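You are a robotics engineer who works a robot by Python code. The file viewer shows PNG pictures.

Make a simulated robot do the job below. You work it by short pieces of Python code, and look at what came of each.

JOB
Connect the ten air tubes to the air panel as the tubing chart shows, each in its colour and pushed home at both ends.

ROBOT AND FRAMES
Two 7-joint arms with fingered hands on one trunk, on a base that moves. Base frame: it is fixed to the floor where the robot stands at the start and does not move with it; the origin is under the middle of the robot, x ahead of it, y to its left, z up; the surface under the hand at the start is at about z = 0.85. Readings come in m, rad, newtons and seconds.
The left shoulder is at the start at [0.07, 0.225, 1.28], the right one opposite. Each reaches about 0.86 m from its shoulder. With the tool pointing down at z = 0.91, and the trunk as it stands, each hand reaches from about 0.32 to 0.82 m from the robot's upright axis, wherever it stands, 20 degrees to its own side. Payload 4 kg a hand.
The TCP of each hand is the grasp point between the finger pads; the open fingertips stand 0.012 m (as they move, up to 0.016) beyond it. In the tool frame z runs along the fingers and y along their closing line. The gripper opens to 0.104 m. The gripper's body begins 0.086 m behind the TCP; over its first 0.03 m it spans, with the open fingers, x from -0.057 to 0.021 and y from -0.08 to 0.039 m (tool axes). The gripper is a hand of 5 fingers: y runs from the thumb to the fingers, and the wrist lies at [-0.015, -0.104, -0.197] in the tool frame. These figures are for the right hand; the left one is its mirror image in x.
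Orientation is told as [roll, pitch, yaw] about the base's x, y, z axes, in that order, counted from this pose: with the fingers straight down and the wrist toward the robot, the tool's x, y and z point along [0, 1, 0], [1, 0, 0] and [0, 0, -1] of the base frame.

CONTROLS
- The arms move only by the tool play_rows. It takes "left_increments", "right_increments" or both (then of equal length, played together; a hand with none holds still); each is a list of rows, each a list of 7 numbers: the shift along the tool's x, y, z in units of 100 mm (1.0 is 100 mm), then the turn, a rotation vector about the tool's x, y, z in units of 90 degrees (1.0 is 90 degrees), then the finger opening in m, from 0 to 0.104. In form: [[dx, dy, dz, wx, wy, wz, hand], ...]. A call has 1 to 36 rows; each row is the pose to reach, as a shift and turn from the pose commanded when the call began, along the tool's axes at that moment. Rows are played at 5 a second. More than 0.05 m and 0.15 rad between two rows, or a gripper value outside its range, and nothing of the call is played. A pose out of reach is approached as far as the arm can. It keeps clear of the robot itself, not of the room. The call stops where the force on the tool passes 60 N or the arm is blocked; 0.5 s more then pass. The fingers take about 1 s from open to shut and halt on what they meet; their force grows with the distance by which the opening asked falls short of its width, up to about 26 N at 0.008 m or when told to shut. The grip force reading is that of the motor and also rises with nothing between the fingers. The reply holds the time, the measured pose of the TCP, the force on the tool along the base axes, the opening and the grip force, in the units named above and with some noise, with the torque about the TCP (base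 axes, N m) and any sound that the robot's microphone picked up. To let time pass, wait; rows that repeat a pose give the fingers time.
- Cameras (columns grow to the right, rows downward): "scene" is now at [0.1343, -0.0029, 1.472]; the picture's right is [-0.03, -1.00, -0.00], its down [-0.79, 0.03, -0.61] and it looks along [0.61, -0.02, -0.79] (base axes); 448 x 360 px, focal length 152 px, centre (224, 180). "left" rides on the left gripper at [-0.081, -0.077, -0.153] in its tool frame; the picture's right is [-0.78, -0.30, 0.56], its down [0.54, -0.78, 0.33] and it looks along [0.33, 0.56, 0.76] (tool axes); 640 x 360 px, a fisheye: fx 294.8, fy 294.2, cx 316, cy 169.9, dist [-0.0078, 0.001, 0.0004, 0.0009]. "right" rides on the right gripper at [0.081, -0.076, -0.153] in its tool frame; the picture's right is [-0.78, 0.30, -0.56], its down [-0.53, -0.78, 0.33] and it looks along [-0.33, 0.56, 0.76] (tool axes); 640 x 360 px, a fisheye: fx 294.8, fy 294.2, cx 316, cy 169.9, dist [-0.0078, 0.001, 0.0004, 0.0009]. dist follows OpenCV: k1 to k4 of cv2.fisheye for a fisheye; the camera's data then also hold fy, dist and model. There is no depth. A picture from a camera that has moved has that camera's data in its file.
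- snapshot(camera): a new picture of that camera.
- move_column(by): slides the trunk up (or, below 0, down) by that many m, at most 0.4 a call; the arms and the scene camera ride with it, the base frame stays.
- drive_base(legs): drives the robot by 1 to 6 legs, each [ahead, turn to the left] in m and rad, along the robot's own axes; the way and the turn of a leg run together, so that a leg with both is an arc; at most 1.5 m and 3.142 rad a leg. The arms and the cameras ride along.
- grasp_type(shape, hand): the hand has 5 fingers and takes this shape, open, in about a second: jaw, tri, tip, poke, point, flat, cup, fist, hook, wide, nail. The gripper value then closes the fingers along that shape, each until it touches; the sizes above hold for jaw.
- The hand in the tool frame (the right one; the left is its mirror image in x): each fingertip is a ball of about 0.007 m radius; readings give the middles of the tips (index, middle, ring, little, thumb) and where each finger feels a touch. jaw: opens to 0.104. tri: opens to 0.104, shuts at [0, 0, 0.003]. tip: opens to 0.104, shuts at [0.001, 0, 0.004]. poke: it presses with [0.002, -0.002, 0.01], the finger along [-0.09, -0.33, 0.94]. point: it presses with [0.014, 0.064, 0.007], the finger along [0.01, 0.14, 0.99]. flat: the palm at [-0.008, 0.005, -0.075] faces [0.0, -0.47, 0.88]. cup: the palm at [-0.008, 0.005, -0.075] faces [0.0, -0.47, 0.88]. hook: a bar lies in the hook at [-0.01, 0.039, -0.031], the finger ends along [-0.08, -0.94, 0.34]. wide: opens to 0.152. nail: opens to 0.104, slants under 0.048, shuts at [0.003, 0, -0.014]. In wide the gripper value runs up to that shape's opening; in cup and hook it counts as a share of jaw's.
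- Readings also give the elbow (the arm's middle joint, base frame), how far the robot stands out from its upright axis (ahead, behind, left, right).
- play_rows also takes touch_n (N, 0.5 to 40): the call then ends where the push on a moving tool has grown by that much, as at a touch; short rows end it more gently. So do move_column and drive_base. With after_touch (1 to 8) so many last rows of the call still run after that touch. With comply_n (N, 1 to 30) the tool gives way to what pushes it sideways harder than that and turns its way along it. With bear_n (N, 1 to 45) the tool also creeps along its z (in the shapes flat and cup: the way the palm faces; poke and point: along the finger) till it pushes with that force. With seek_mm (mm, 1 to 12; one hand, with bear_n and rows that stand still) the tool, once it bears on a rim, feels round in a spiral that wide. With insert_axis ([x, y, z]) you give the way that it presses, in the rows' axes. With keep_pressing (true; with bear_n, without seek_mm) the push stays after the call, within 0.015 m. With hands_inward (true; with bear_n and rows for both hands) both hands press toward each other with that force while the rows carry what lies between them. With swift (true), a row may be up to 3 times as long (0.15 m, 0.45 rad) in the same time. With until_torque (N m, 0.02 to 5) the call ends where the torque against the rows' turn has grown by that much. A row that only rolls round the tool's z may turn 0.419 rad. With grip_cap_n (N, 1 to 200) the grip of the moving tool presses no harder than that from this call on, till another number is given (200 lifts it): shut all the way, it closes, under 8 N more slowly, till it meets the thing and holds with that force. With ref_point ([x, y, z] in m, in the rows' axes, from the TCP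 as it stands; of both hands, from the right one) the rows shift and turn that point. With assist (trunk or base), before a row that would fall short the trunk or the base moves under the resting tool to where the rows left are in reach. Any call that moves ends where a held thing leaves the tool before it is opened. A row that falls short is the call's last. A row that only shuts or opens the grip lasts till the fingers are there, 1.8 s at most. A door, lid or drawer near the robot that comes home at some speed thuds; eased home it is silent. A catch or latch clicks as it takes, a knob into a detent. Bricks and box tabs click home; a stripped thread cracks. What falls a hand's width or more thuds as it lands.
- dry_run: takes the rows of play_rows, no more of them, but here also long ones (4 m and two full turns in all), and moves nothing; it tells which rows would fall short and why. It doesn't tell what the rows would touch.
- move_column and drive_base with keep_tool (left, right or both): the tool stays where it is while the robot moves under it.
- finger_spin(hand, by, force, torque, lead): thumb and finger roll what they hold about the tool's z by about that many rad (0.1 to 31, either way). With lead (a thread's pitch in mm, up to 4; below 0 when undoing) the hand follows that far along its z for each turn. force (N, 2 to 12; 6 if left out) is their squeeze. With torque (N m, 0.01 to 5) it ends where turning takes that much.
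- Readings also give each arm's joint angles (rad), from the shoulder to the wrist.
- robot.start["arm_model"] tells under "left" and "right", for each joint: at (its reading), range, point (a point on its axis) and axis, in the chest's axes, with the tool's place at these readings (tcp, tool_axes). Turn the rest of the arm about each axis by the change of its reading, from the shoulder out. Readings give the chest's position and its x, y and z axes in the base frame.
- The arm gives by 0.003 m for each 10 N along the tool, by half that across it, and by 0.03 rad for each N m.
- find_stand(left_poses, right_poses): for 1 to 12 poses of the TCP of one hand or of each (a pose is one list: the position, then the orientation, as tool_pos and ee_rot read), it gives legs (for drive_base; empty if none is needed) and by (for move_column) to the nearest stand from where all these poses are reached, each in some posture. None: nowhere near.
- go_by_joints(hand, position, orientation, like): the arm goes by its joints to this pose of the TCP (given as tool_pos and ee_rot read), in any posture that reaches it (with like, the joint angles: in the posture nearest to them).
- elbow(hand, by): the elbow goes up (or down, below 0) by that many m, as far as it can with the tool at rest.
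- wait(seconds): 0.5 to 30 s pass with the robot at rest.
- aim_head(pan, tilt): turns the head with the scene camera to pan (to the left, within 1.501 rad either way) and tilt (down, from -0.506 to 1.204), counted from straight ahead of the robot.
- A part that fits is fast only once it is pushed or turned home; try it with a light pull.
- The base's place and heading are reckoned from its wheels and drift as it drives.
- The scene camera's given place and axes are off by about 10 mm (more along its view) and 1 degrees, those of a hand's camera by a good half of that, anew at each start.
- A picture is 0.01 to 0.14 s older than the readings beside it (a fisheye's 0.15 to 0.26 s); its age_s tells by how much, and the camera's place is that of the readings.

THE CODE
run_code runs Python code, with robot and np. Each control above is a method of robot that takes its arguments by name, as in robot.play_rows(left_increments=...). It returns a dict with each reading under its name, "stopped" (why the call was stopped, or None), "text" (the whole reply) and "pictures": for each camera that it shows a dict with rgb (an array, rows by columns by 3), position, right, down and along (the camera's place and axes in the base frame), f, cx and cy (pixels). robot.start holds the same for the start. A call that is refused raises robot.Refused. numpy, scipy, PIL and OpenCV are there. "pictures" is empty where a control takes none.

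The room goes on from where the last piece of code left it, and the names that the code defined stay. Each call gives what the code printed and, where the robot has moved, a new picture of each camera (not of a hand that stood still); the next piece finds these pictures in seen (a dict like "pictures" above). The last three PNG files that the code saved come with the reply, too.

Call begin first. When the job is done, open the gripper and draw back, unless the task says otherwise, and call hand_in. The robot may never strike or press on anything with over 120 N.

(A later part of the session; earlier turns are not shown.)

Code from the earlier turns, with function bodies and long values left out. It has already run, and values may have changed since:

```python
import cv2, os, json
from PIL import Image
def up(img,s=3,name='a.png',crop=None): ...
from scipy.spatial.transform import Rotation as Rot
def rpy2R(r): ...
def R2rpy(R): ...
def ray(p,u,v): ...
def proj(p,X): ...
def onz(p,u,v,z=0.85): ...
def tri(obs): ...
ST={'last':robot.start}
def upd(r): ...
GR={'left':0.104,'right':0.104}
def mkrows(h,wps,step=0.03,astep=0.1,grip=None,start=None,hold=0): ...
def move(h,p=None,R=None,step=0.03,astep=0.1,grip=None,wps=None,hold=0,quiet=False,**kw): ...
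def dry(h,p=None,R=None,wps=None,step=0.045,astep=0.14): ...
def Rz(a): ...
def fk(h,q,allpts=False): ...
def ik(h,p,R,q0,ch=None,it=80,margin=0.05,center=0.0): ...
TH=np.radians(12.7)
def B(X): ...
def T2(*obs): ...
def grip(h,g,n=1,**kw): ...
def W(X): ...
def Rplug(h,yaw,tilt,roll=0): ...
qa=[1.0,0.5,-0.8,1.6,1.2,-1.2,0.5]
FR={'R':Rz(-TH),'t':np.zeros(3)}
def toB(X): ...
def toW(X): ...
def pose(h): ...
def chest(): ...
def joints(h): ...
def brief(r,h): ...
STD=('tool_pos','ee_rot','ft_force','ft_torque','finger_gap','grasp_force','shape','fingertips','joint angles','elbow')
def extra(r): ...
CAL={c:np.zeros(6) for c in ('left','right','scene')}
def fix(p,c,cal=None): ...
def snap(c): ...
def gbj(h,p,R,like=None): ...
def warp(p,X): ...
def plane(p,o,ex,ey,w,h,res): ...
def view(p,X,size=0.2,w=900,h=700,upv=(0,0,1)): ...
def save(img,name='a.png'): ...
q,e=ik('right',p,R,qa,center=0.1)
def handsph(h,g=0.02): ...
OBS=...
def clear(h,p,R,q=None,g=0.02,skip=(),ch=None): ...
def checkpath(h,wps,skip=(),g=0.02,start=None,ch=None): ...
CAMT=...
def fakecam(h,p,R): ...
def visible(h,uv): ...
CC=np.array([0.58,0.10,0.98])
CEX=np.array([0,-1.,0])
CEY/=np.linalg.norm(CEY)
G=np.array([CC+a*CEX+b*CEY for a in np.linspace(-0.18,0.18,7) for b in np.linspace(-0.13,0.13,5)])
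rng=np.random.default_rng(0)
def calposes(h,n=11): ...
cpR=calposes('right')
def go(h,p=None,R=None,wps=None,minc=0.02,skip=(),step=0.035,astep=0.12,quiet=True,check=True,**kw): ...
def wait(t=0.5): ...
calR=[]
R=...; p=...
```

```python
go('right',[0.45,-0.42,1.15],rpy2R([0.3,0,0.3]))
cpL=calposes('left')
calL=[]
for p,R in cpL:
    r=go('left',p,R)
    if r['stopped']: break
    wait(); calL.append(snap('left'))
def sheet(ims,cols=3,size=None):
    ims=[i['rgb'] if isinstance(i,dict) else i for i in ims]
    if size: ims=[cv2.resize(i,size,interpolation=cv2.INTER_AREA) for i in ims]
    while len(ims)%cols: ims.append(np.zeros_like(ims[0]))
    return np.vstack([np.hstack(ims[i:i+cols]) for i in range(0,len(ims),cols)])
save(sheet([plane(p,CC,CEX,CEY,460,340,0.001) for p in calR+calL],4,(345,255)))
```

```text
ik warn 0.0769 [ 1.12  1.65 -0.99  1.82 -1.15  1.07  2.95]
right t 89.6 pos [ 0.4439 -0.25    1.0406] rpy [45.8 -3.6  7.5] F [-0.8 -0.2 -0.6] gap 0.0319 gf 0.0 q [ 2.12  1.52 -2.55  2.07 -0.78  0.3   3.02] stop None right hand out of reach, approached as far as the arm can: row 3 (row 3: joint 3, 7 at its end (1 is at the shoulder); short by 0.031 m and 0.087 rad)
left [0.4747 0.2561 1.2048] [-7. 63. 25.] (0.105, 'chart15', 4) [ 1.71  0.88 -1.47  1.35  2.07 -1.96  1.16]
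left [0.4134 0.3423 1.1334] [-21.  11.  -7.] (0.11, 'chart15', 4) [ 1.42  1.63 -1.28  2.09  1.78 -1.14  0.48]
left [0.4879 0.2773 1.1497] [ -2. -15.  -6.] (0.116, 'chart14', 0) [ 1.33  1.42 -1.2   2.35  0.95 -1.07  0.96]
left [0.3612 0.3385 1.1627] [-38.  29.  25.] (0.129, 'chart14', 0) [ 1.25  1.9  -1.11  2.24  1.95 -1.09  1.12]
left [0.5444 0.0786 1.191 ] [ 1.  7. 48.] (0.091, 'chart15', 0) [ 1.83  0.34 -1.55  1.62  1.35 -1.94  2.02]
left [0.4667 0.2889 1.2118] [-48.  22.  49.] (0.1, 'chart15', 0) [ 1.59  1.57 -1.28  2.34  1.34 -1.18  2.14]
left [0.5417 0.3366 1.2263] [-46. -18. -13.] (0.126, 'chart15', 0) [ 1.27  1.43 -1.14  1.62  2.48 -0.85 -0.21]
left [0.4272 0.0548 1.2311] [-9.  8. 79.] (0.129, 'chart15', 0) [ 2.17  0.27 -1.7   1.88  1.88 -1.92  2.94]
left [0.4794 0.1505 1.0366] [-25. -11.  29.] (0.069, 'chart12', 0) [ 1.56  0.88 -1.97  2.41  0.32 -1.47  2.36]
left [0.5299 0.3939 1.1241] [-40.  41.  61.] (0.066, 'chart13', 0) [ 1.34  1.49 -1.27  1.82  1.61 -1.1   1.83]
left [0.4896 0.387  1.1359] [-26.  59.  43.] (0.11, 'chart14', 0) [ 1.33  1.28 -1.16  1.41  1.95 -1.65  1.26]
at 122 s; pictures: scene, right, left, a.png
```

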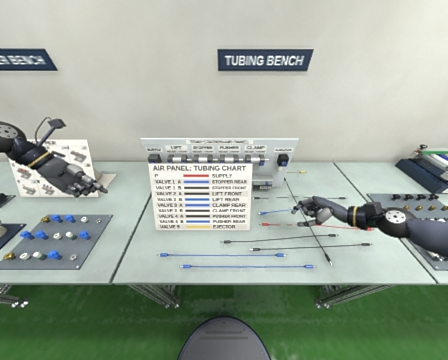

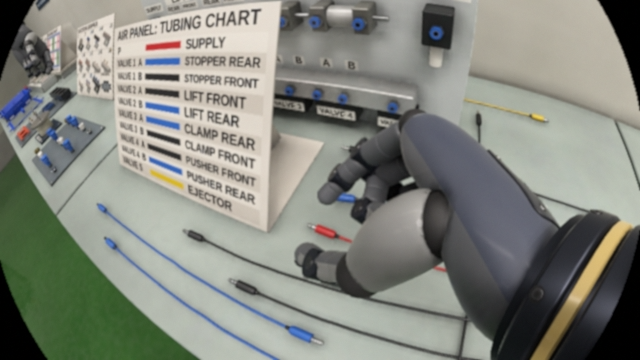

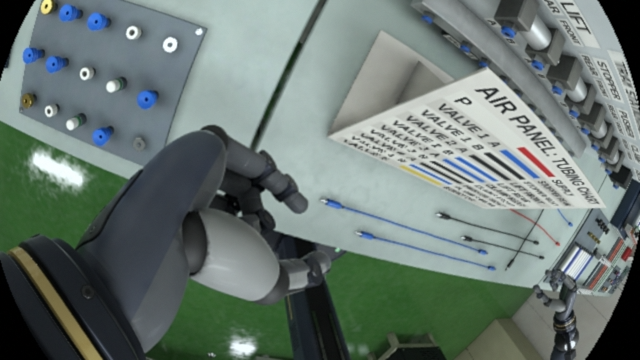

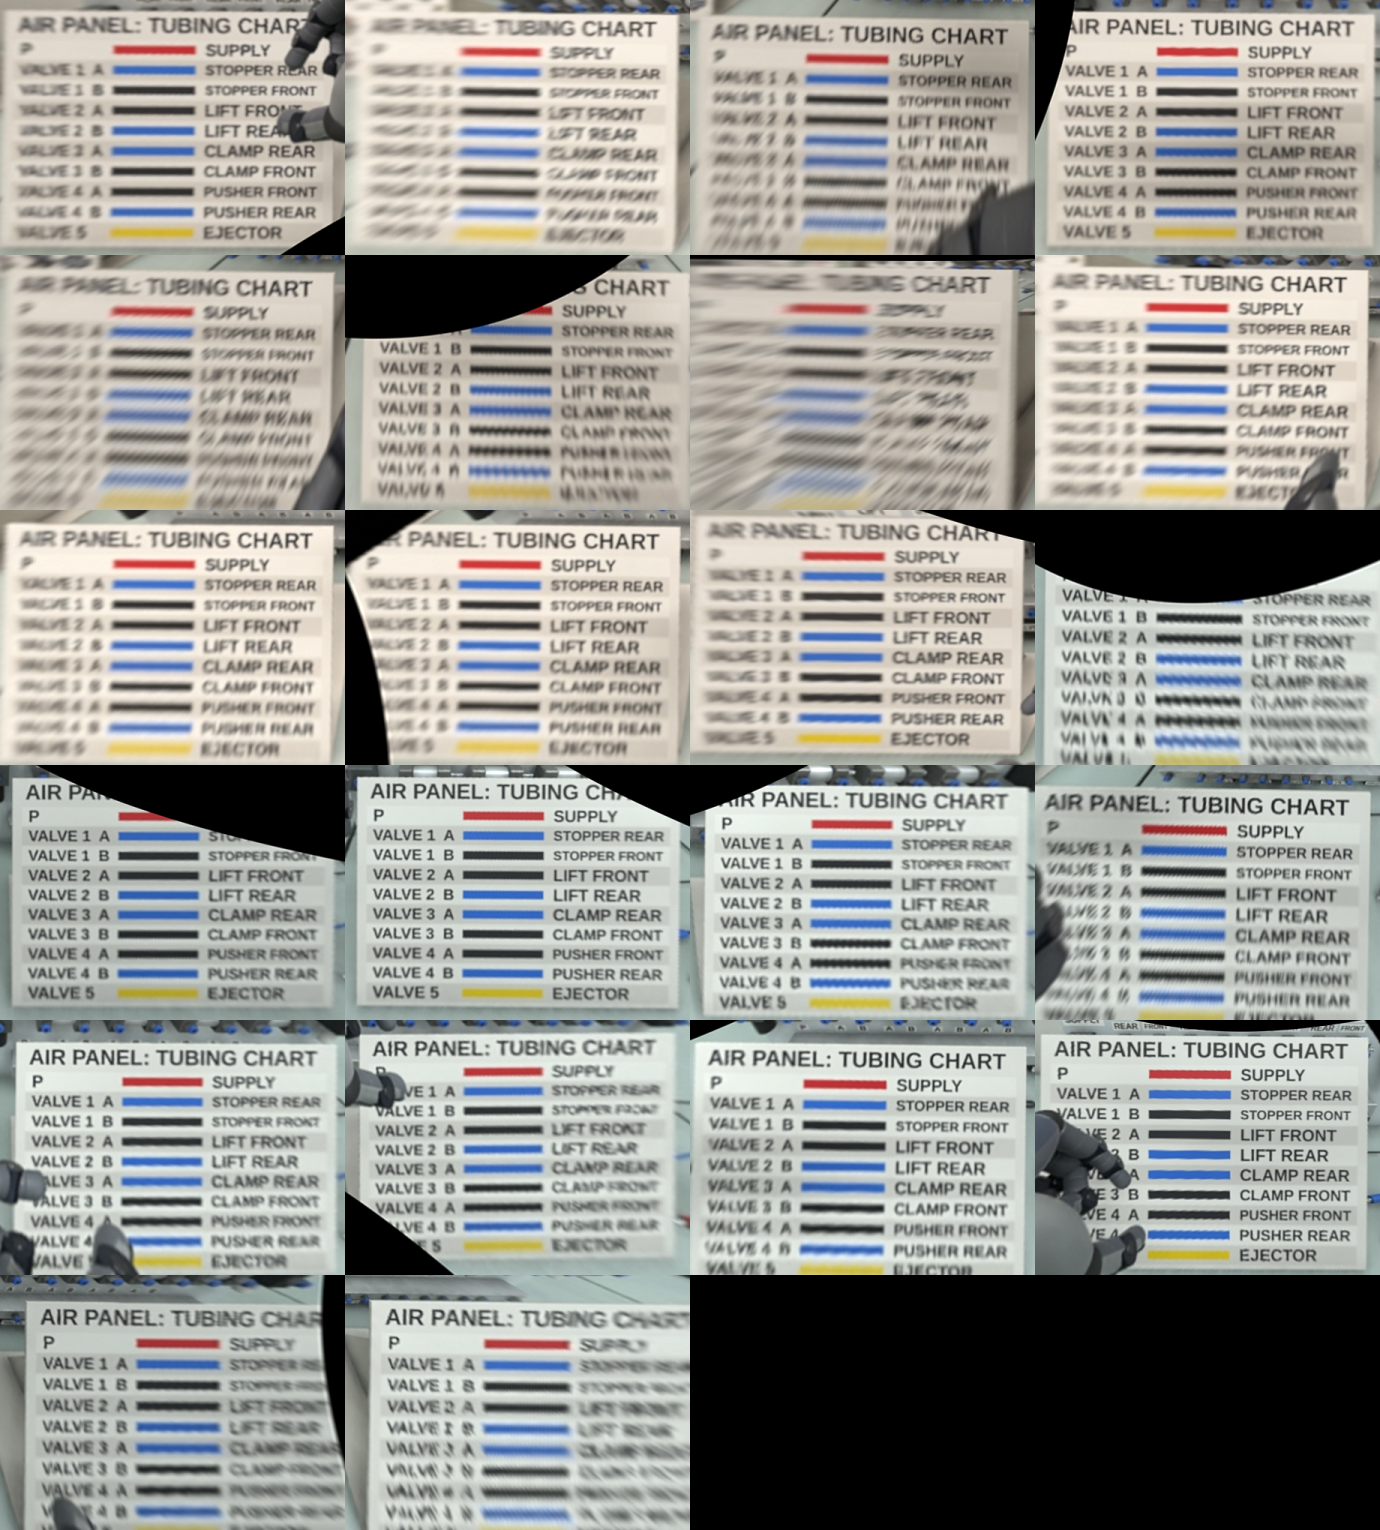

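```python
from scipy.optimize import least_squares
views=calR+calL
def gray(im): return cv2.cvtColor(im,cv2.COLOR_RGB2GRAY).astype(np.float32)
def chart_obs(views,CC,CEX,CEY):
    Wd,Hd=480,360
    ref=gray(plane(fix(views[3],'right'),CC,CEX,CEY,Wd,Hd,0.001)); ref2=gray(plane(fix(views[13],'left'),CC,CEX,CEY,Wd,Hd,0.001))
    obs=[]
    pts=[(u,v) for u in range(100,420,40) for v in range(60,310,35)]
    for k,p in enumerate(views):
        p=fix(p,p['cam']); im=gray(plane(p,CC,CEX,CEY,Wd,Hd,0.001))
        for j,(u,v) in enumerate(pts):
            hw=24; t=cv2.GaussianBlur(ref,(0,0),1.0)[v-hw:v+hw+1,u-hw:u+hw+1]
            if t.std()<20 or t.min()<5: continue
            sr=SR
            x0,y0=max(u-hw-sr,0),max(v-hw-sr,0); s=im[y0:v+hw+sr+1,x0:u+hw+sr+1]
            m=cv2.matchTemplate(s,t,cv2.TM_CCOEFF_NORMED); _,mx,_,(a,b)=cv2.minMaxLoc(m)
            if mx<0.82 or a in(0,m.shape[1]-1) or b in (0,m.shape[0]-1): continue
            da=0.5*(m[b,a-1]-m[b,a+1])/(m[b,a-1]-2*mx+m[b,a+1]); db=0.5*(m[b-1,a]-m[b+1,a])/(m[b-1,a]-2*mx+m[b+1,a])
            X=CC+(x0+a+da+hw-Wd/2)*0.001*CEX+(y0+b+db+hw-Hd/2)*0.001*CEY
            uv=proj(p,X)
            if 5<uv[0]<635 and 5<uv[1]<355: obs.append((k,j,uv[0],uv[1]))
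    P=np.array([CC+(u-Wd/2)*0.001*CEX+(v-Hd/2)*0.001*CEY for u,v in pts])
    return np.array(obs),P
def ba(obs,P):
    K=obs[:,0].astype(int); J=obs[:,1].astype(int); n=np.cross(CEX,CEY); nv=len(views)
    def unpack(x):
        Q=P+x[15:15+2*len(P)].reshape(-1,2)@np.array([CEX,CEY]); Q=Q+np.outer(x[12]+x[13]*(Q-CC)@CEX+x[14]*(Q-CC)@CEY,n)
        return Q,x[15+2*len(P):].reshape(nv,6)
    def res(x):
        Q,E=unpack(x); out=np.zeros((len(obs),2))
        for k,p in enumerate(views):
            m=K==k
            if m.any(): out[m]=proj(fix(p,p['cam'],(x[:6] if p['cam']=='right' else x[6:12])+E[k]),Q[J[m]])-obs[m,2:]
        return np.r_[out.ravel()/0.4,x[15:15+2*len(P)]/0.05,(E/np.array([.0004]*3+[.0012]*3)).ravel()]
    x0=np.zeros(15+2*len(P)+6*nv); x0[:6]=CAL['right']; x0[6:12]=CAL['left']
    s=least_squares(res,x0,loss='soft_l1',x_scale=0.001,max_nfev=25)
    e=res(s.x)[:2*len(obs)].reshape(-1,2)*0.4
    Q,E=unpack(s.x)
    print('n',len(obs),np.bincount(K),'med err',np.median(np.linalg.norm(e,axis=1)),'E std',E.std(0))
    print('R',s.x[:6],'L',s.x[6:12],'plane',s.x[12:15])
    return s.x,Q
for SR in (14,7):
    obs,P=chart_obs(views,CC,CEX,CEY); x,Q=ba(obs,P)
    CAL['right']=x[:6].copy(); CAL['left']=x[6:12].copy()
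    n=np.cross(CEX,CEY); CC=CC+n*x[12]; CEX=CEX+n*x[13]; CEX/=np.linalg.norm(CEX); CEY=CEY+n*x[14]; CEY-=CEX*(CEX@CEY); CEY/=np.linalg.norm(CEY)
    print(CC,CEX,CEY)
views=[fix(p,p['cam']) for p in views]
save(sheet([plane(p,CC,CEX,CEY,460,340,0.001) for p in views[:20]],4,(345,255)))
```

```text
n 829 [55 54 44 64 19 49  6 29 49 57 42 15 45 59 60  3 49 58 16 42  5  9] med err 0.10457491362677238 E std [0.0006 0.002  0.0052 0.0041 0.0036 0.0009]
R [-0.005   0.0012  0.0016 -0.0003  0.009  -0.0036] L [ 0.0043 -0.007  -0.0018 -0.0142  0.0066  0.0031] plane [-0.0076 -0.0042 -0.006 ]
[0.5734 0.1    0.9838] [-0.0037 -1.      0.0021] [-0.4978  0.     -0.8673]
n 987 [55 52 54 64 50 48 21 56 58 59 58  5 44 55 59 41 57 56 48 37  2  8] med err 0.07893792217805469 E std [0.0004 0.0002 0.0005 0.0009 0.0006 0.0005]
R [-0.0045  0.0014  0.002  -0.0017  0.0094 -0.004 ] L [ 0.0062 -0.0068 -0.0028 -0.0123  0.0085  0.0008] plane [-0.0019  0.     -0.0021]
[0.5717 0.1    0.9847] [-0.0036 -1.      0.0021] [-0.4996  0.     -0.8663]
at 122 s; pictures: a.png
```

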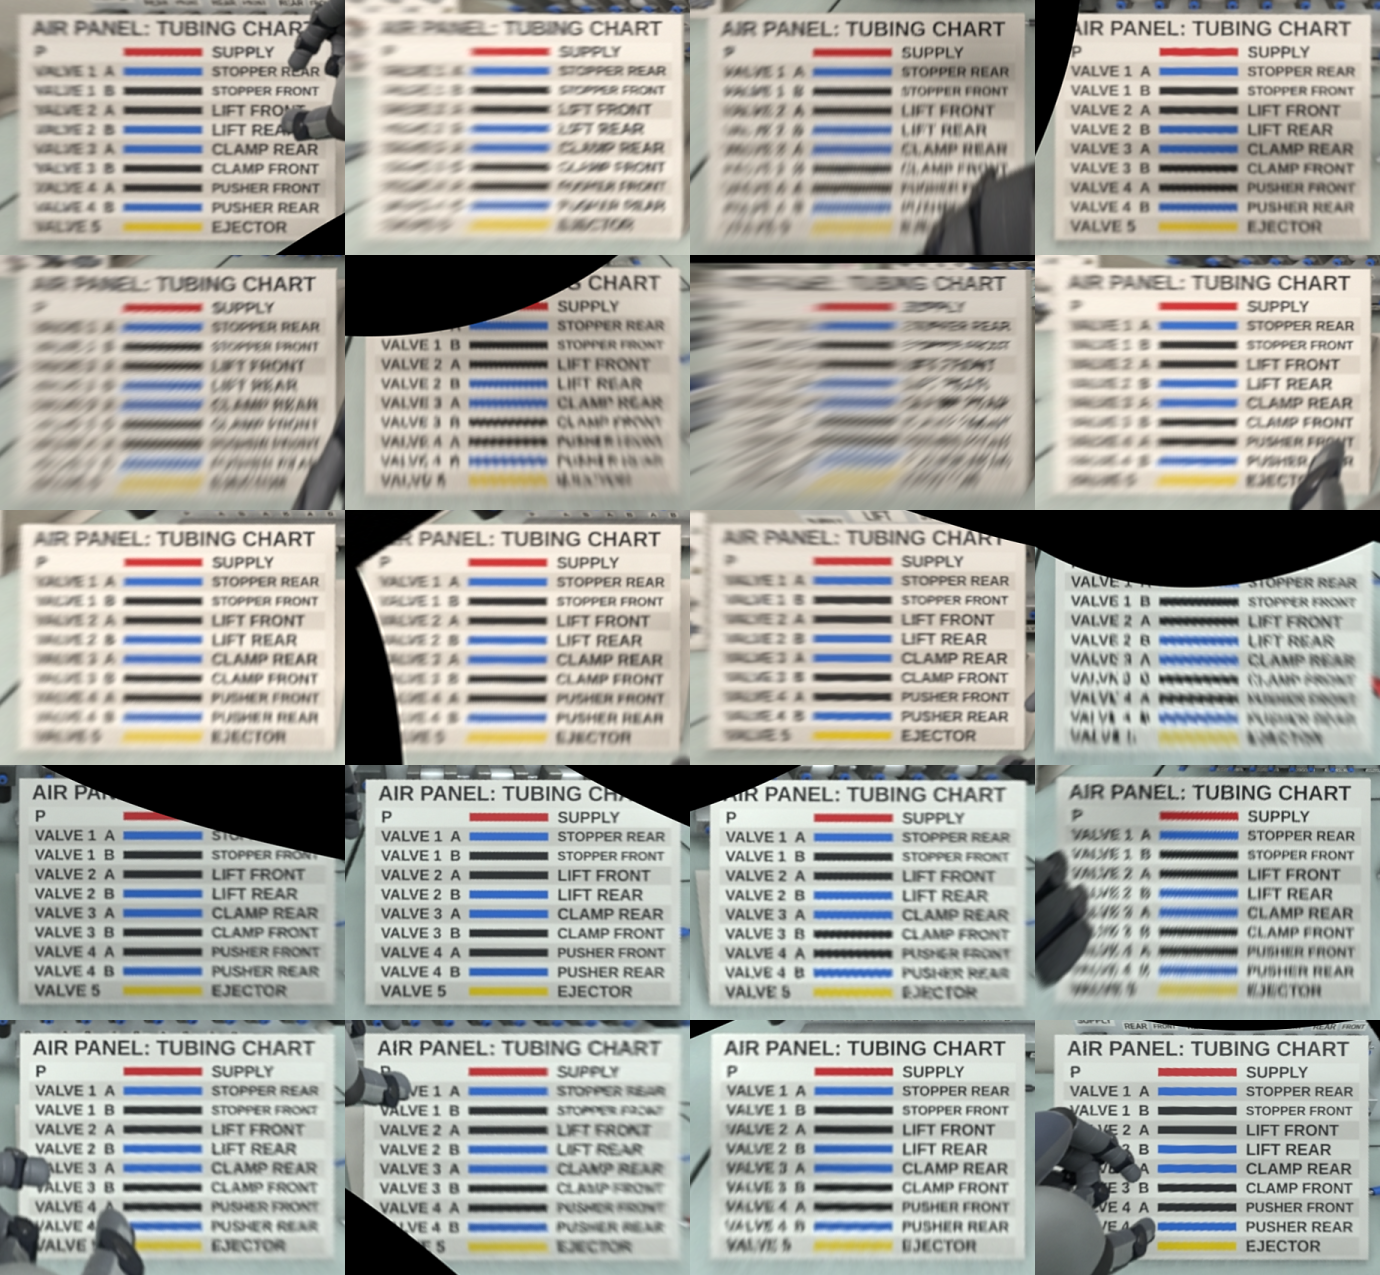

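```python
SR=4
obs,P=chart_obs(views,CC,CEX,CEY); x,Q=ba(obs,P)
CAL['right']=x[:6].copy(); CAL['left']=x[6:12].copy()
n=np.cross(CEX,CEY); CC=CC+n*x[12]; CEX=CEX+n*x[13]; CEX/=np.linalg.norm(CEX); CEY=CEY+n*x[14]; CEY-=CEX*(CEX@CEY); CEY/=np.linalg.norm(CEY)
print(CC,CEX,CEY)
views=[fix(p,p['cam']) for p in views]
def top(p,c,w=0.2,h=None,res=None,z=0.855,gridstep=None):
    h=w if h is None else h; res=w/700 if res is None else res; Wd,Hd=int(round(w/res)),int(round(h/res))
    im=plane(p,[c[0],c[1],z],[0,-1,0],[-1,0,0],Wd,Hd,res).copy()
    if gridstep:
        for y in np.arange(np.ceil((c[1]-w/2)/gridstep),np.floor((c[1]+w/2)/gridstep)+1)*gridstep:
            u=int(round(Wd/2-(y-c[1])/res)); cv2.line(im,(u,0),(u,8),(255,0,0),1); cv2.putText(im,'%.3g'%y,(u-18,20),0,0.38,(200,0,0),1)
            for xx in np.arange(np.ceil((c[0]-h/2)/gridstep),np.floor((c[0]+h/2)/gridstep)+1)*gridstep:
                v=int(round(Hd/2-(xx-c[0])/res)); cv2.circle(im,(u,v),1,(255,0,255),-1)
        for xx in np.arange(np.ceil((c[0]-h/2)/gridstep),np.floor((c[0]+h/2)/gridstep)+1)*gridstep:
            v=int(round(Hd/2-(xx-c[0])/res)); cv2.line(im,(0,v),(8,v),(255,0,0),1); cv2.putText(im,'%.3g'%xx,(10,v+4),0,0.38,(200,0,0),1)
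    return im
save(sheet([top(views[k],[0.555,-0.18],0.12,0.12,0.0003,gridstep=0.02) for k in (6,1,7,8,9,4)],3),'a.png')
save(sheet([view(views[6],[0.62,-0.09,0.95],0.35,700,600),view(views[1],[0.62,-0.09,0.95],0.35,700,600),view(views[20],[0.62,0.3,0.95],0.35,700,600),view(views[10],[0.74,-0.2,0.92],0.25,700,600)],2),'b.png')
```

```text
n 1115 [54 50 52 64 52 45 18 57 57 55 58 45 46 59 59 54 56 57 59 38 26 54] med err 0.07626861309718531 E std [0.0004 0.0003 0.0005 0.0008 0.0007 0.0006]
R [-0.0046  0.0017  0.0017 -0.0013  0.0099 -0.0033] L [ 0.0058 -0.0069 -0.0026 -0.0123  0.0093  0.0011] plane [-0.     -0.0003 -0.0003]
[0.5716 0.1    0.9847] [-0.0039 -1.      0.0022] [-0.4999  0.     -0.8661]
at 122 s; pictures: a.png, b.png
```

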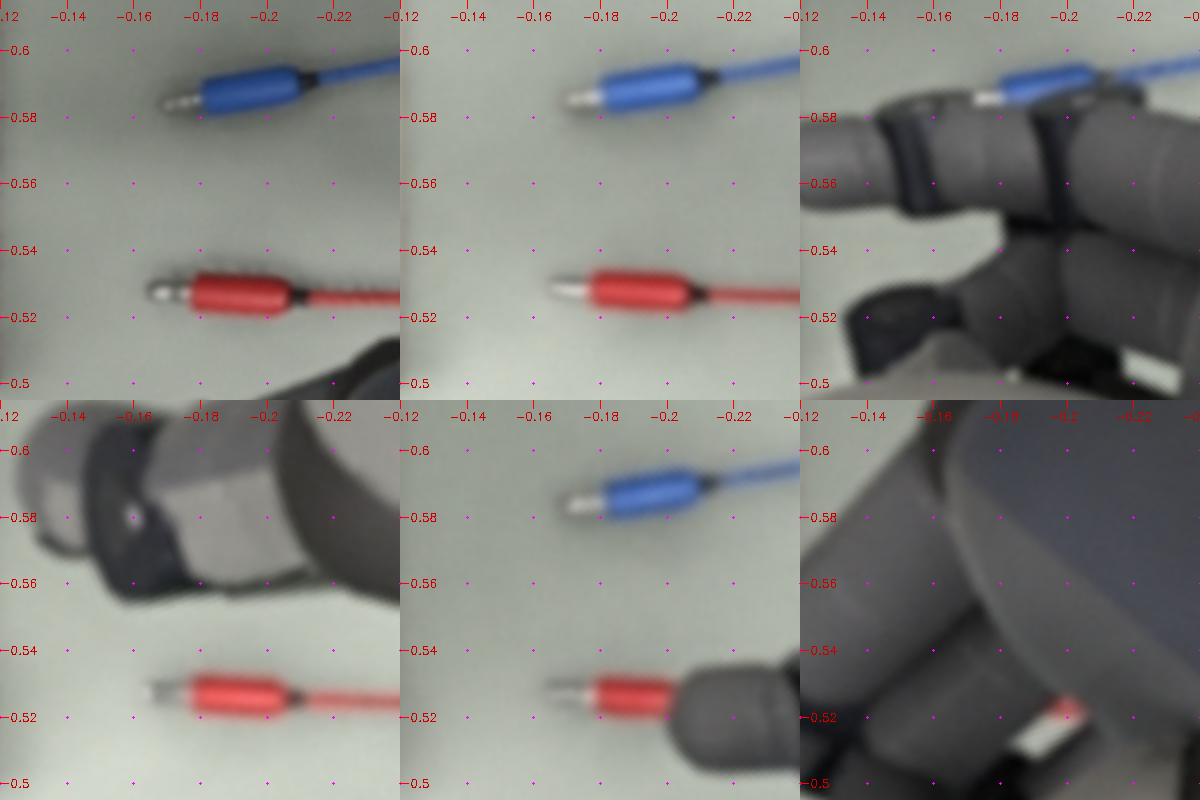

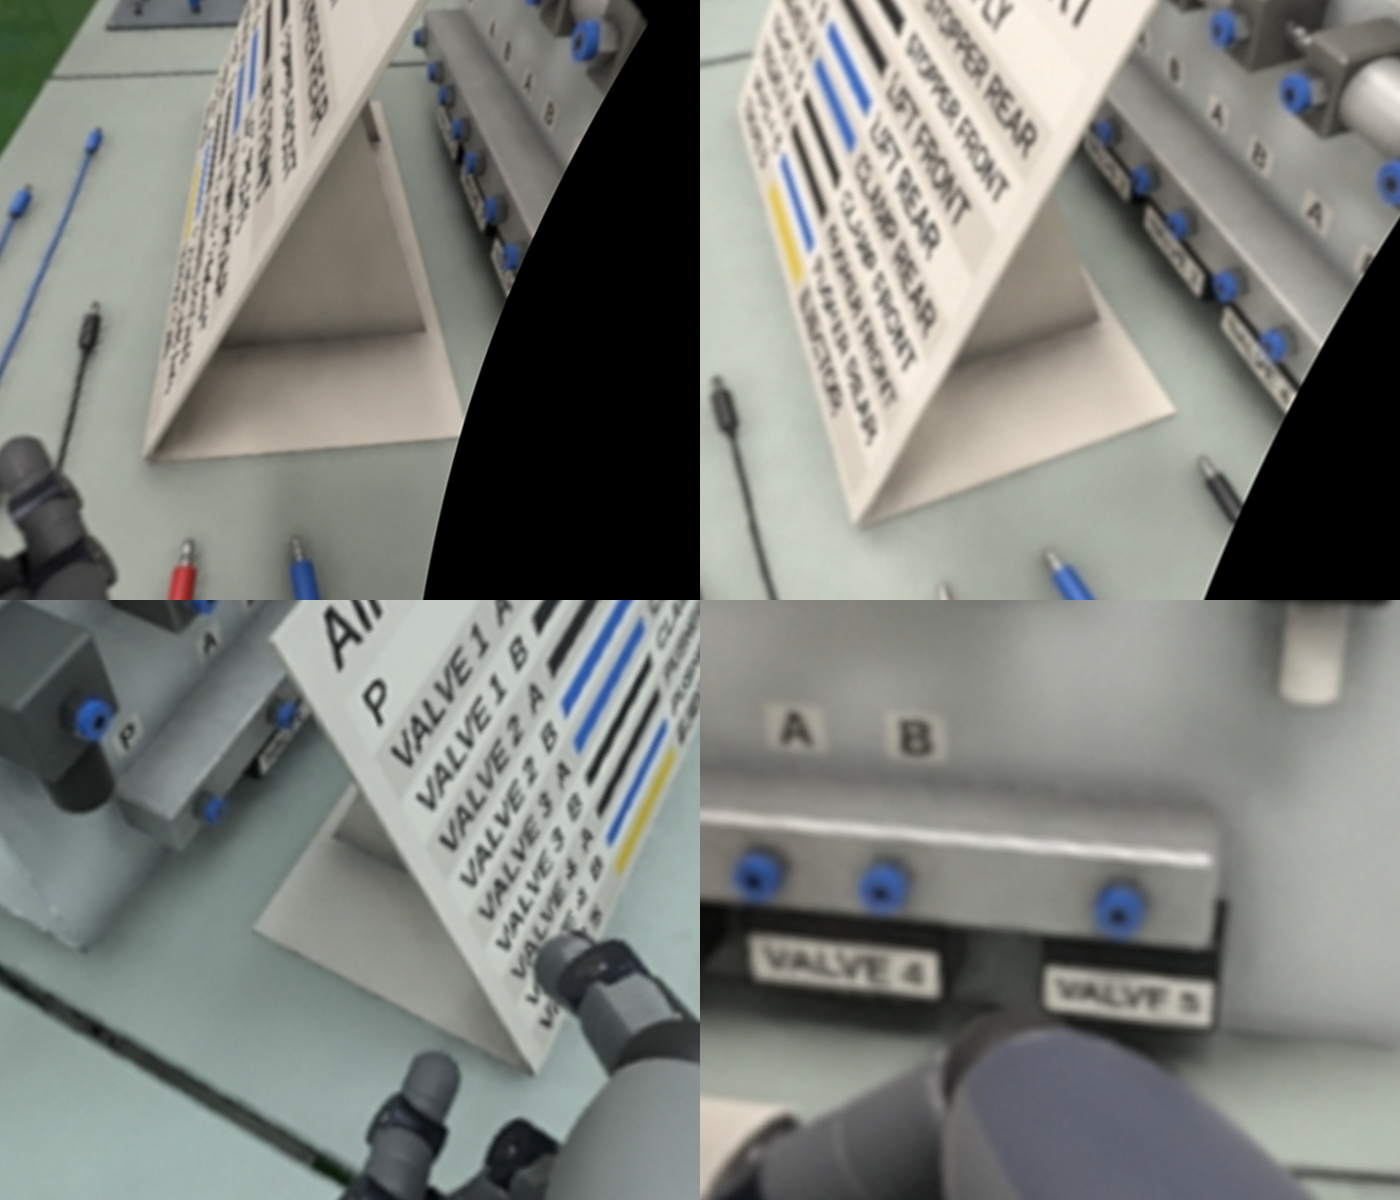

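```python
def blueness(im):
    im=im.astype(np.float32); return im[...,2]-np.maximum(im[...,0],im[...,1]*0.9)
def blobs(p):
    b=blueness(p['rgb']); n,lab,st,cen=cv2.connectedComponentsWithStats((b>28).astype(np.uint8))
    out=[]
    for i in range(1,n):
        if 4<=st[i,4]<700 and max(st[i,2],st[i,3])<2.3*min(st[i,2],st[i,3]):
            yy,xx=np.nonzero(lab==i); hull=cv2.convexHull(np.c_[xx,yy]); m=cv2.moments(hull)
            if m['m00']>1: out.append((m['m10']/m['m00'],m['m01']/m['m00'],st[i,4]))
    return np.array(out).reshape(-1,3)
BL=[blobs(p) for p in views]
def portfit(X,vs,bl,rad=(0.014,0.007,0.004)):
    for rr in rad:
        obs=[]
        for p,b in zip(vs,bl):
            if not len(b): continue
            D=np.linalg.norm(X-p['position']); uv=proj(p,X); d=np.linalg.norm(b[:,:2]-uv,axis=1); i=d.argmin()
            if d[i]*D/295<rr and D<0.55 and b[i,2]>0.4*np.pi*(0.007*295/D)**2: obs.append((p,b[i,0],b[i,1]))
        if len(obs)<2: return X,0,0
        X,e=tri(obs)
    return X,len(obs),np.abs(e).mean()
g_up=dict(supply=0.33,liftR=0.257,liftF=0.192,stopR=0.135,stopF=0.07,pushR=0.013,pushF=-0.052,clampR=-0.11,clampF=-0.175,ejector=-0.28)
g_lo=dict(P=0.295,v1A=0.21,v1B=0.17,v2A=0.10,v2B=0.06,v3A=-0.005,v3B=-0.045,v4A=-0.115,v4B=-0.155,v5=-0.225)
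PORT={}
for g,z in ((g_up,1.055),(g_lo,0.915)):
    for n,y in g.items():
        X,k,e=portfit(np.array([0.73,y,z]),views,BL); PORT[n]=X; print(n,X,k,round(e,2))
im=plane(views[14],CC,CEX,CEY,960,720,0.0005); save(im,'a.png')
ps=snap('scene'); save(top(ps,[0.67,-0.05],2.0,0.9,0.0014,z=0.85,gridstep=0.1),'b.png')
```

```text
supply [0.7205 0.3283 1.061 ] 5 0.5
liftR [0.7203 0.25   1.0605] 9 0.55
liftF [0.7199 0.1857 1.0609] 13 0.38
stopR [0.7195 0.1278 1.0608] 13 0.34
stopF [0.7192 0.0636 1.0608] 14 0.31
pushR [0.7186 0.0055 1.0609] 12 0.32
pushF [ 0.7185 -0.0584  1.0604] 9 0.27
clampR [ 0.7181 -0.1164  1.0605] 8 0.31
clampF [ 0.7177 -0.1806  1.0612] 7 0.71
ejector [ 0.7199 -0.2845  1.0559] 2 0.0
P [0.73  0.295 0.915] 0 0
v1A [0.7181 0.196  0.94  ] 2 0.15
v1B [0.7157 0.1477 0.9463] 2 0.08
v2A [0.7169 0.0975 0.9412] 2 0.22
v2B [0.7198 0.0549 0.9311] 4 0.41
v3A [0.7197 0.0011 0.9296] 5 0.36
v3B [ 0.7193 -0.0453  0.9308] 7 0.28
v4A [ 0.73  -0.115  0.915] 0 0
v4B [ 0.7181 -0.1456  0.9312] 7 0.3
v5 [ 0.7172 -0.2277  0.9318] 5 0.23
at 122 s; pictures: a.png, b.png
```

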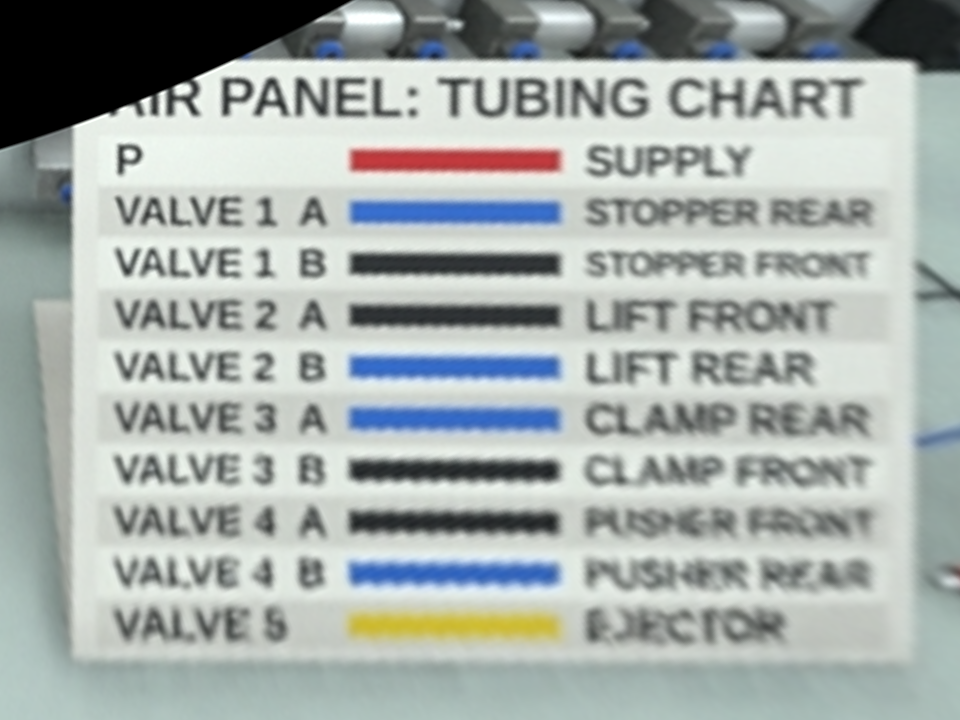

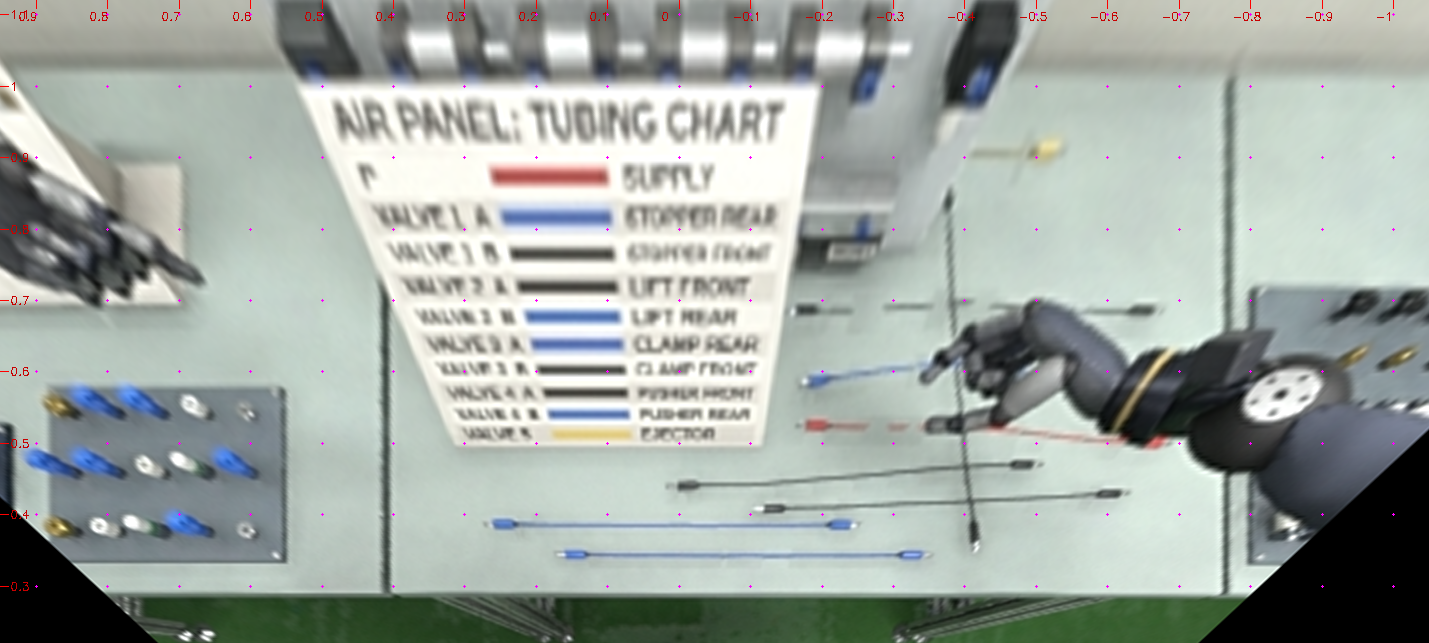

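```python
CHART0=dict(CC=CC.copy(),CEX=CEX.copy(),CEY=CEY.copy(),yl=0.303,yr=-0.118,top=CC-0.15*CEY,bot=CC+0.15*CEY)
for n,y in dict(P=0.283,v1A=0.2003,v1B=0.1545,v2A=0.1003,v2B=0.0545,v3A=0.0003,v3B=-0.0455,v4A=-0.0997,v4B=-0.1455,v5=-0.2277).items(): PORT[n]=np.array([0.719+0.006*y,y,0.931])
PORT['ejector']=np.array([0.7173,-0.283,1.061])
OBS['cyl']=([0.715,-0.305,1.035],[0.78,0.355,1.09]); OBS['man']=([0.715,-0.25,0.885],[0.78,0.31,0.95]); OBS['panel']=([0.762,-0.34,0.85],[0.78,0.38,1.17]); OBS['wall']=([1.03,-3,0],[2,3,3]); OBS['table']=([0.285,-3,0.80],[1.04,3,0.85])
p,R=pose('right')
print(ST['last']['right_elbow'])
dry('right',[0.42,-0.33,1.2],R@Rot.from_rotvec([0,0,0]).as_matrix())
dry('right',[0.42,-0.25,1.2],cpR[-1][1])
print(checkpath('right',[([0.42,-0.25,1.2],cpR[-1][1])]))
```

```text
[0.2218, -0.5184, 1.2854]
right hand would fall short: row 1, 2, 3, 4, 5 (row 1: joint 3, 7 at its end (1 is at the shoulder); short by 0.031 m and 0.0 rad; another posture of the arm reaches the last pose; with assist the robot looks for a place from which the rows are in reach)
right fingertips at the last pose, as now bent (base frame): [[0.501, -0.219, 1.199], [0.49, -0.269, 1.226], [0.493, -0.286, 1.22], [0.497, -0.298, 1.217], [0.459, -0.236, 1.196]]
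right hand would fall short: row 1, 2, 3, 4 (row 1: joint 3, 7 at its end (1 is at the shoulder); short by 0.032 m and 0.035 rad; another posture of the arm reaches the last pose; with assist the robot looks for a place from which the rows are in reach)
right fingertips at the last pose, as now bent (base frame): [[0.484, -0.142, 1.199], [0.471, -0.195, 1.218], [0.473, -0.211, 1.21], [0.476, -0.223, 1.204], [0.441, -0.156, 1.197]]
((0.174, 'chart13', 0), np.float64(0.0932), array([ 0.34,  1.94, -0.54,  2.21, -0.07,  0.41,  2.8 ]))
at 122 s; pictures: scene
```

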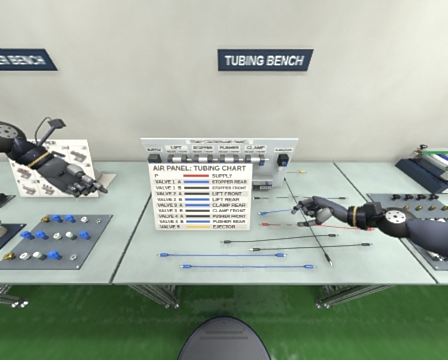

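```python
def fkB(h,q):
    c,C=chest(); P,Rt=fk(h,q); return C@P+c,C@Rt
def jcheck(h,q1,q0=None):
    q0=joints(h) if q0 is None else q0; worst=(9,); P=[]
    for t in np.linspace(0,1,25):
        q=q0+(q1-q0)*t; p,R=fkB(h,q); c=clear(h,p,R,q); P.append(p)
        if c[0]<worst[0]: worst=c
    P=np.array(P); return worst,P.min(0),P.max(0)
def goj(h,p,R,q0=qa,minc=0.04):
    p=np.asarray(p,float); q,e=ik(h,p,R,q0,center=0.1); w=jcheck(h,q); print('goj',np.round(q,2),round(e,4),w)
    if e>0.002 or w[0][0]<minc: raise Exception('no')
    return gbj(h,p,R,q)
r=goj('right',[0.45,-0.40,1.22],rpy2R([0.2,0,0.3]))
go('left',[0.45,0.40,1.25],rpy2R([-0.2,0,-0.3]),quiet=False)
```

```text
goj [ 0.75  1.55 -0.33  1.87  1.83 -1.32  0.11] 0.0 ((0.145, 'cyl', 0), array([ 0.4427, -0.4496,  1.0405]), array([ 0.5975, -0.2505,  1.22  ]))
right t 126.1 pos [ 0.4491 -0.4003  1.2215] rpy [11.5 -0.1 17.2] F [ 1.1 -0.2  0.4] gap 0.0319 gf 0.1 q [ 2.35  1.56 -1.93  1.86  1.85 -1.31  0.11] stop None 
left t 129.2 pos [0.4492 0.3995 1.2502] rpy [-11.2   0.1 -17.2] F [-0.5  0.4  0.4] gap 0.0277 gf 0.1 q [ 2.16  1.53 -1.66  1.83  1.87 -1.38  0.12] stop None
at 129 s; pictures: scene, right, left
```

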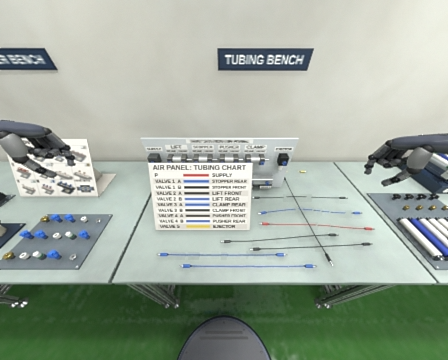

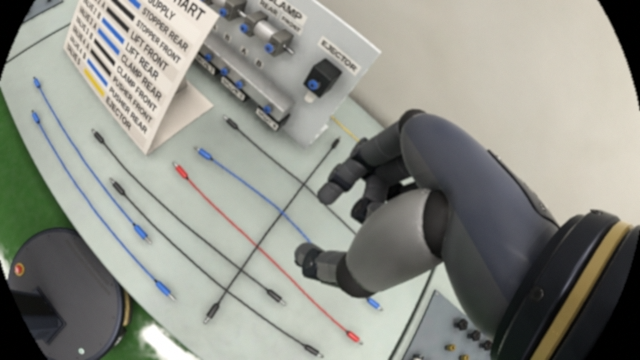

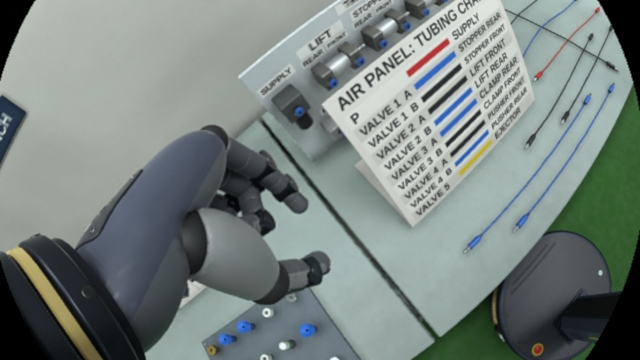

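```python
r=upd(robot.drive_base(legs=[[0.12,0]])); print(r['robot x, y, heading'],r['stopped'],extra(r))
r=upd(robot.move_column(by=0.08)); print(r['chest position'],r['stopped'])
r=upd(robot.elbow(hand='right',by=-0.12)); brief(r,'right')
r=upd(robot.elbow(hand='left',by=-0.08)); brief(r,'left')
def reloc(pics,names=None,apply=True,rad=0.012):
    """fit x,y,yaw of the bench frame from the blue port rings"""
    names=list(PORT) if names is None else names; X=np.array([PORT[n] for n in names]); bl=[blobs(p) for p in pics]; x=np.zeros(4); c=np.array([0.72,0,0])
    def T(x): return (X-c)@Rz(x[3]).T+c+x[:3]
    for rr in (rad,0.006,0.003):
        M=[]
        for p,b in zip(pics,bl):
            if not len(b): continue
            uv=proj(p,T(x))
            for j in range(len(X)):
                D=np.linalg.norm(X[j]-p['position']); d=np.linalg.norm(b[:,:2]-uv[j],axis=1); i=d.argmin()
                if d[i]*D/295<rr and D<0.6 and b[i,2]>0.4*np.pi*(0.007*295/D)**2: M.append((p,j,b[i,:2]))
        f=lambda x: np.r_[np.concatenate([proj(p,T(x)[j])-uv for p,j,uv in M]),x[2]/0.0005]
        x=least_squares(f,x,loss='soft_l1',f_scale=0.4,x_scale=0.001).x
    print('reloc',x,'n',len(M),'err',np.abs(f(x)).mean().round(2))
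    if apply:
        Rr=Rz(-x[3]); d=np.r_[x[:2],0]
        FR['t']=Rr@(FR['t']-c-d)+c; FR['R']=Rr@FR['R']
    return x
a,b=snap('left'),snap('right'); reloc([a,b])
print(chest())
```

```text
[0.1206, 0.0244, 0.22] None 
[0.1189, 0.0264, 1.3613] None
right t 135.7 pos [ 0.5752 -0.3917  1.3045] rpy [10.8 -0.1 18.4] F [-1.8 -2.6 -0.3] gap 0.0319 gf 0.1 q [ 0.7   1.35 -0.08  1.85  1.69 -1.56  0.16] stop None right hand out of reach, approached as far as the arm can: row 1
left t 138.8 pos [0.571  0.3984 1.3302] rpy [-11.5   0.2 -17.1] F [-0.3  0.7  0.7] gap 0.0277 gf 0.0 q [ 0.84  1.27 -0.07  1.81  1.65 -1.71  0.19] stop None 
reloc [-0.0008  0.001  -0.      0.0019] n 10 err 0.16
(array([ 0.1219, -0.0012,  1.3513]), array([[ 1.    ,  0.0021,  0.0002],
       [-0.0021,  1.    ,  0.0001],
       [-0.0002,  0.    ,  1.    ]]))
at 139 s; pictures: scene, right, left
```

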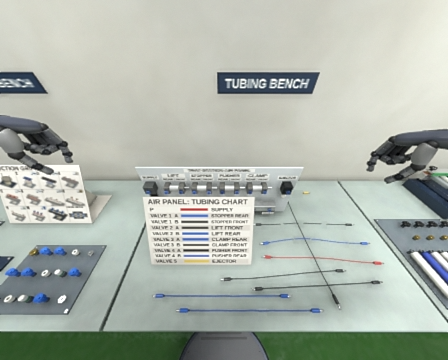

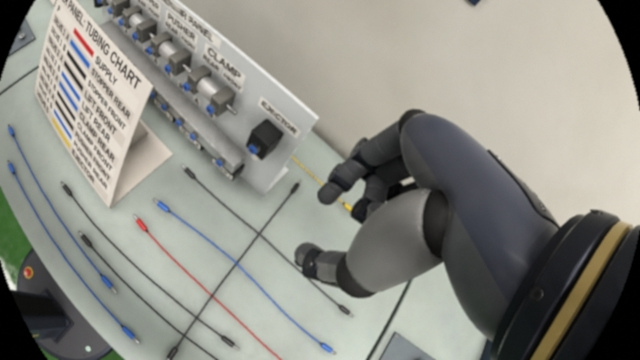

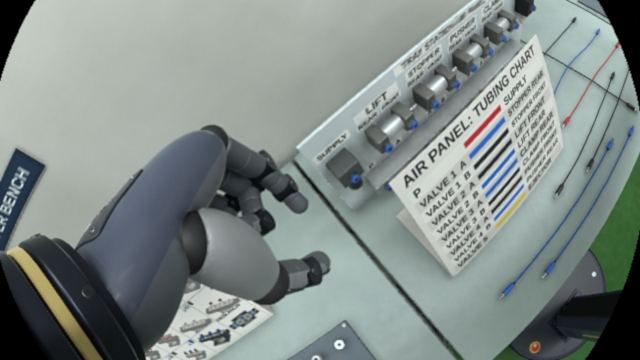

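```python
best=[]
for i in range(600):
    p=np.array([rng.uniform(0.8,0.96),rng.uniform(0.15,0.55),rng.uniform(1.2,1.35)]); R=Rplug('left',rng.uniform(-100,60),rng.uniform(-10,50),rng.uniform(-30,60))
    cam=fakecam('left',p,R); pts=np.array([[0.95,y,0.85] for y in (-0.2,0,0.15,0.3,0.4)])
    if cam['position'][0]<0.80 or not visible('left',proj(cam,pts)).all(): continue
    if clear('left',p,R)[0]<0.05: continue
    q,e=ik('left',p,R,joints('left'),it=30,center=0.05)
    if e<0.002 and abs(q[5])>0.4: best.append((cam['position'][0],p,R,q))
best.sort(key=lambda t:-t[0])
for b in best[:4]: print(b[0],b[1],np.degrees(R2rpy(b[2])),b[3],checkpath('left',[(b[1],b[2])]))
```

```text
0.886489921198098 [0.8357 0.3253 1.2831] [ -2.0034  48.0877 108.7877] [ 1.6664  0.3861 -0.7228  0.3613  0.9346 -1.8646  1.8414] ((0.1, 'panel', 0), np.float64(0.0), array([ 1.72,  0.42, -1.08,  0.36,  1.28, -1.81,  1.87]))
0.883051272938357 [0.8326 0.1638 1.2942] [-8.142  15.6597 77.3145] [ 1.6494  0.1187 -0.9864  0.6825  0.7108 -1.9513  1.7389] ((0.112, 'wall', 20), np.float64(0.0), array([ 1.73,  0.16, -1.26,  0.68,  0.99, -1.88,  1.81]))
0.8773107125247628 [0.8281 0.3585 1.2331] [-8.3517 59.7141 94.7684] [ 1.5309  0.5124 -0.646   0.378   1.1061 -1.7674  1.5878] ((0.055, 'panel', 0), np.float64(0.0), array([ 1.58,  0.55, -0.96,  0.38,  1.4 , -1.71,  1.61]))
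0.8715923608119038 [0.8197 0.3502 1.2698] [-12.1435  31.8027  60.3339] [ 1.5864  0.4977 -0.8198  0.6211  0.9201 -1.7979  1.1591] ((0.09, 'panel', 0), np.float64(0.0), array([ 1.64,  0.53, -1.03,  0.62,  1.11, -1.75,  1.19]))
at 139 s; pictures: none, as the robot has not moved
```

```python
go('left',best[3][1],best[3][2],quiet=False); wait(); pb1=snap('left')
go('left',best[0][1],best[0][2],quiet=False); wait(); pb2=snap('left')
save(np.vstack([top(p,[0.9,-0.05],1.2,0.4,0.0009,z=0.853,gridstep=0.05) for p in (pb1,pb2)]))
```

```text
left t 141.9 pos [0.8193 0.351  1.2695] rpy [-12.5  31.9  60. ] F [-0.6 -0.8  0.3] gap 0.0277 gf 0.0 q [ 1.56  0.49 -0.73  0.64  0.84 -1.82  1.14] stop None 
left t 144.3 pos [0.8368 0.3244 1.2831] rpy [ -1.9  47.7 108.8] F [-0.3  0.7 -0.7] gap 0.0277 gf 0.1 q [ 1.66  0.36 -0.61  0.34  0.82 -1.87  1.82] stop None
at 145 s; pictures: scene, left, a.png
```

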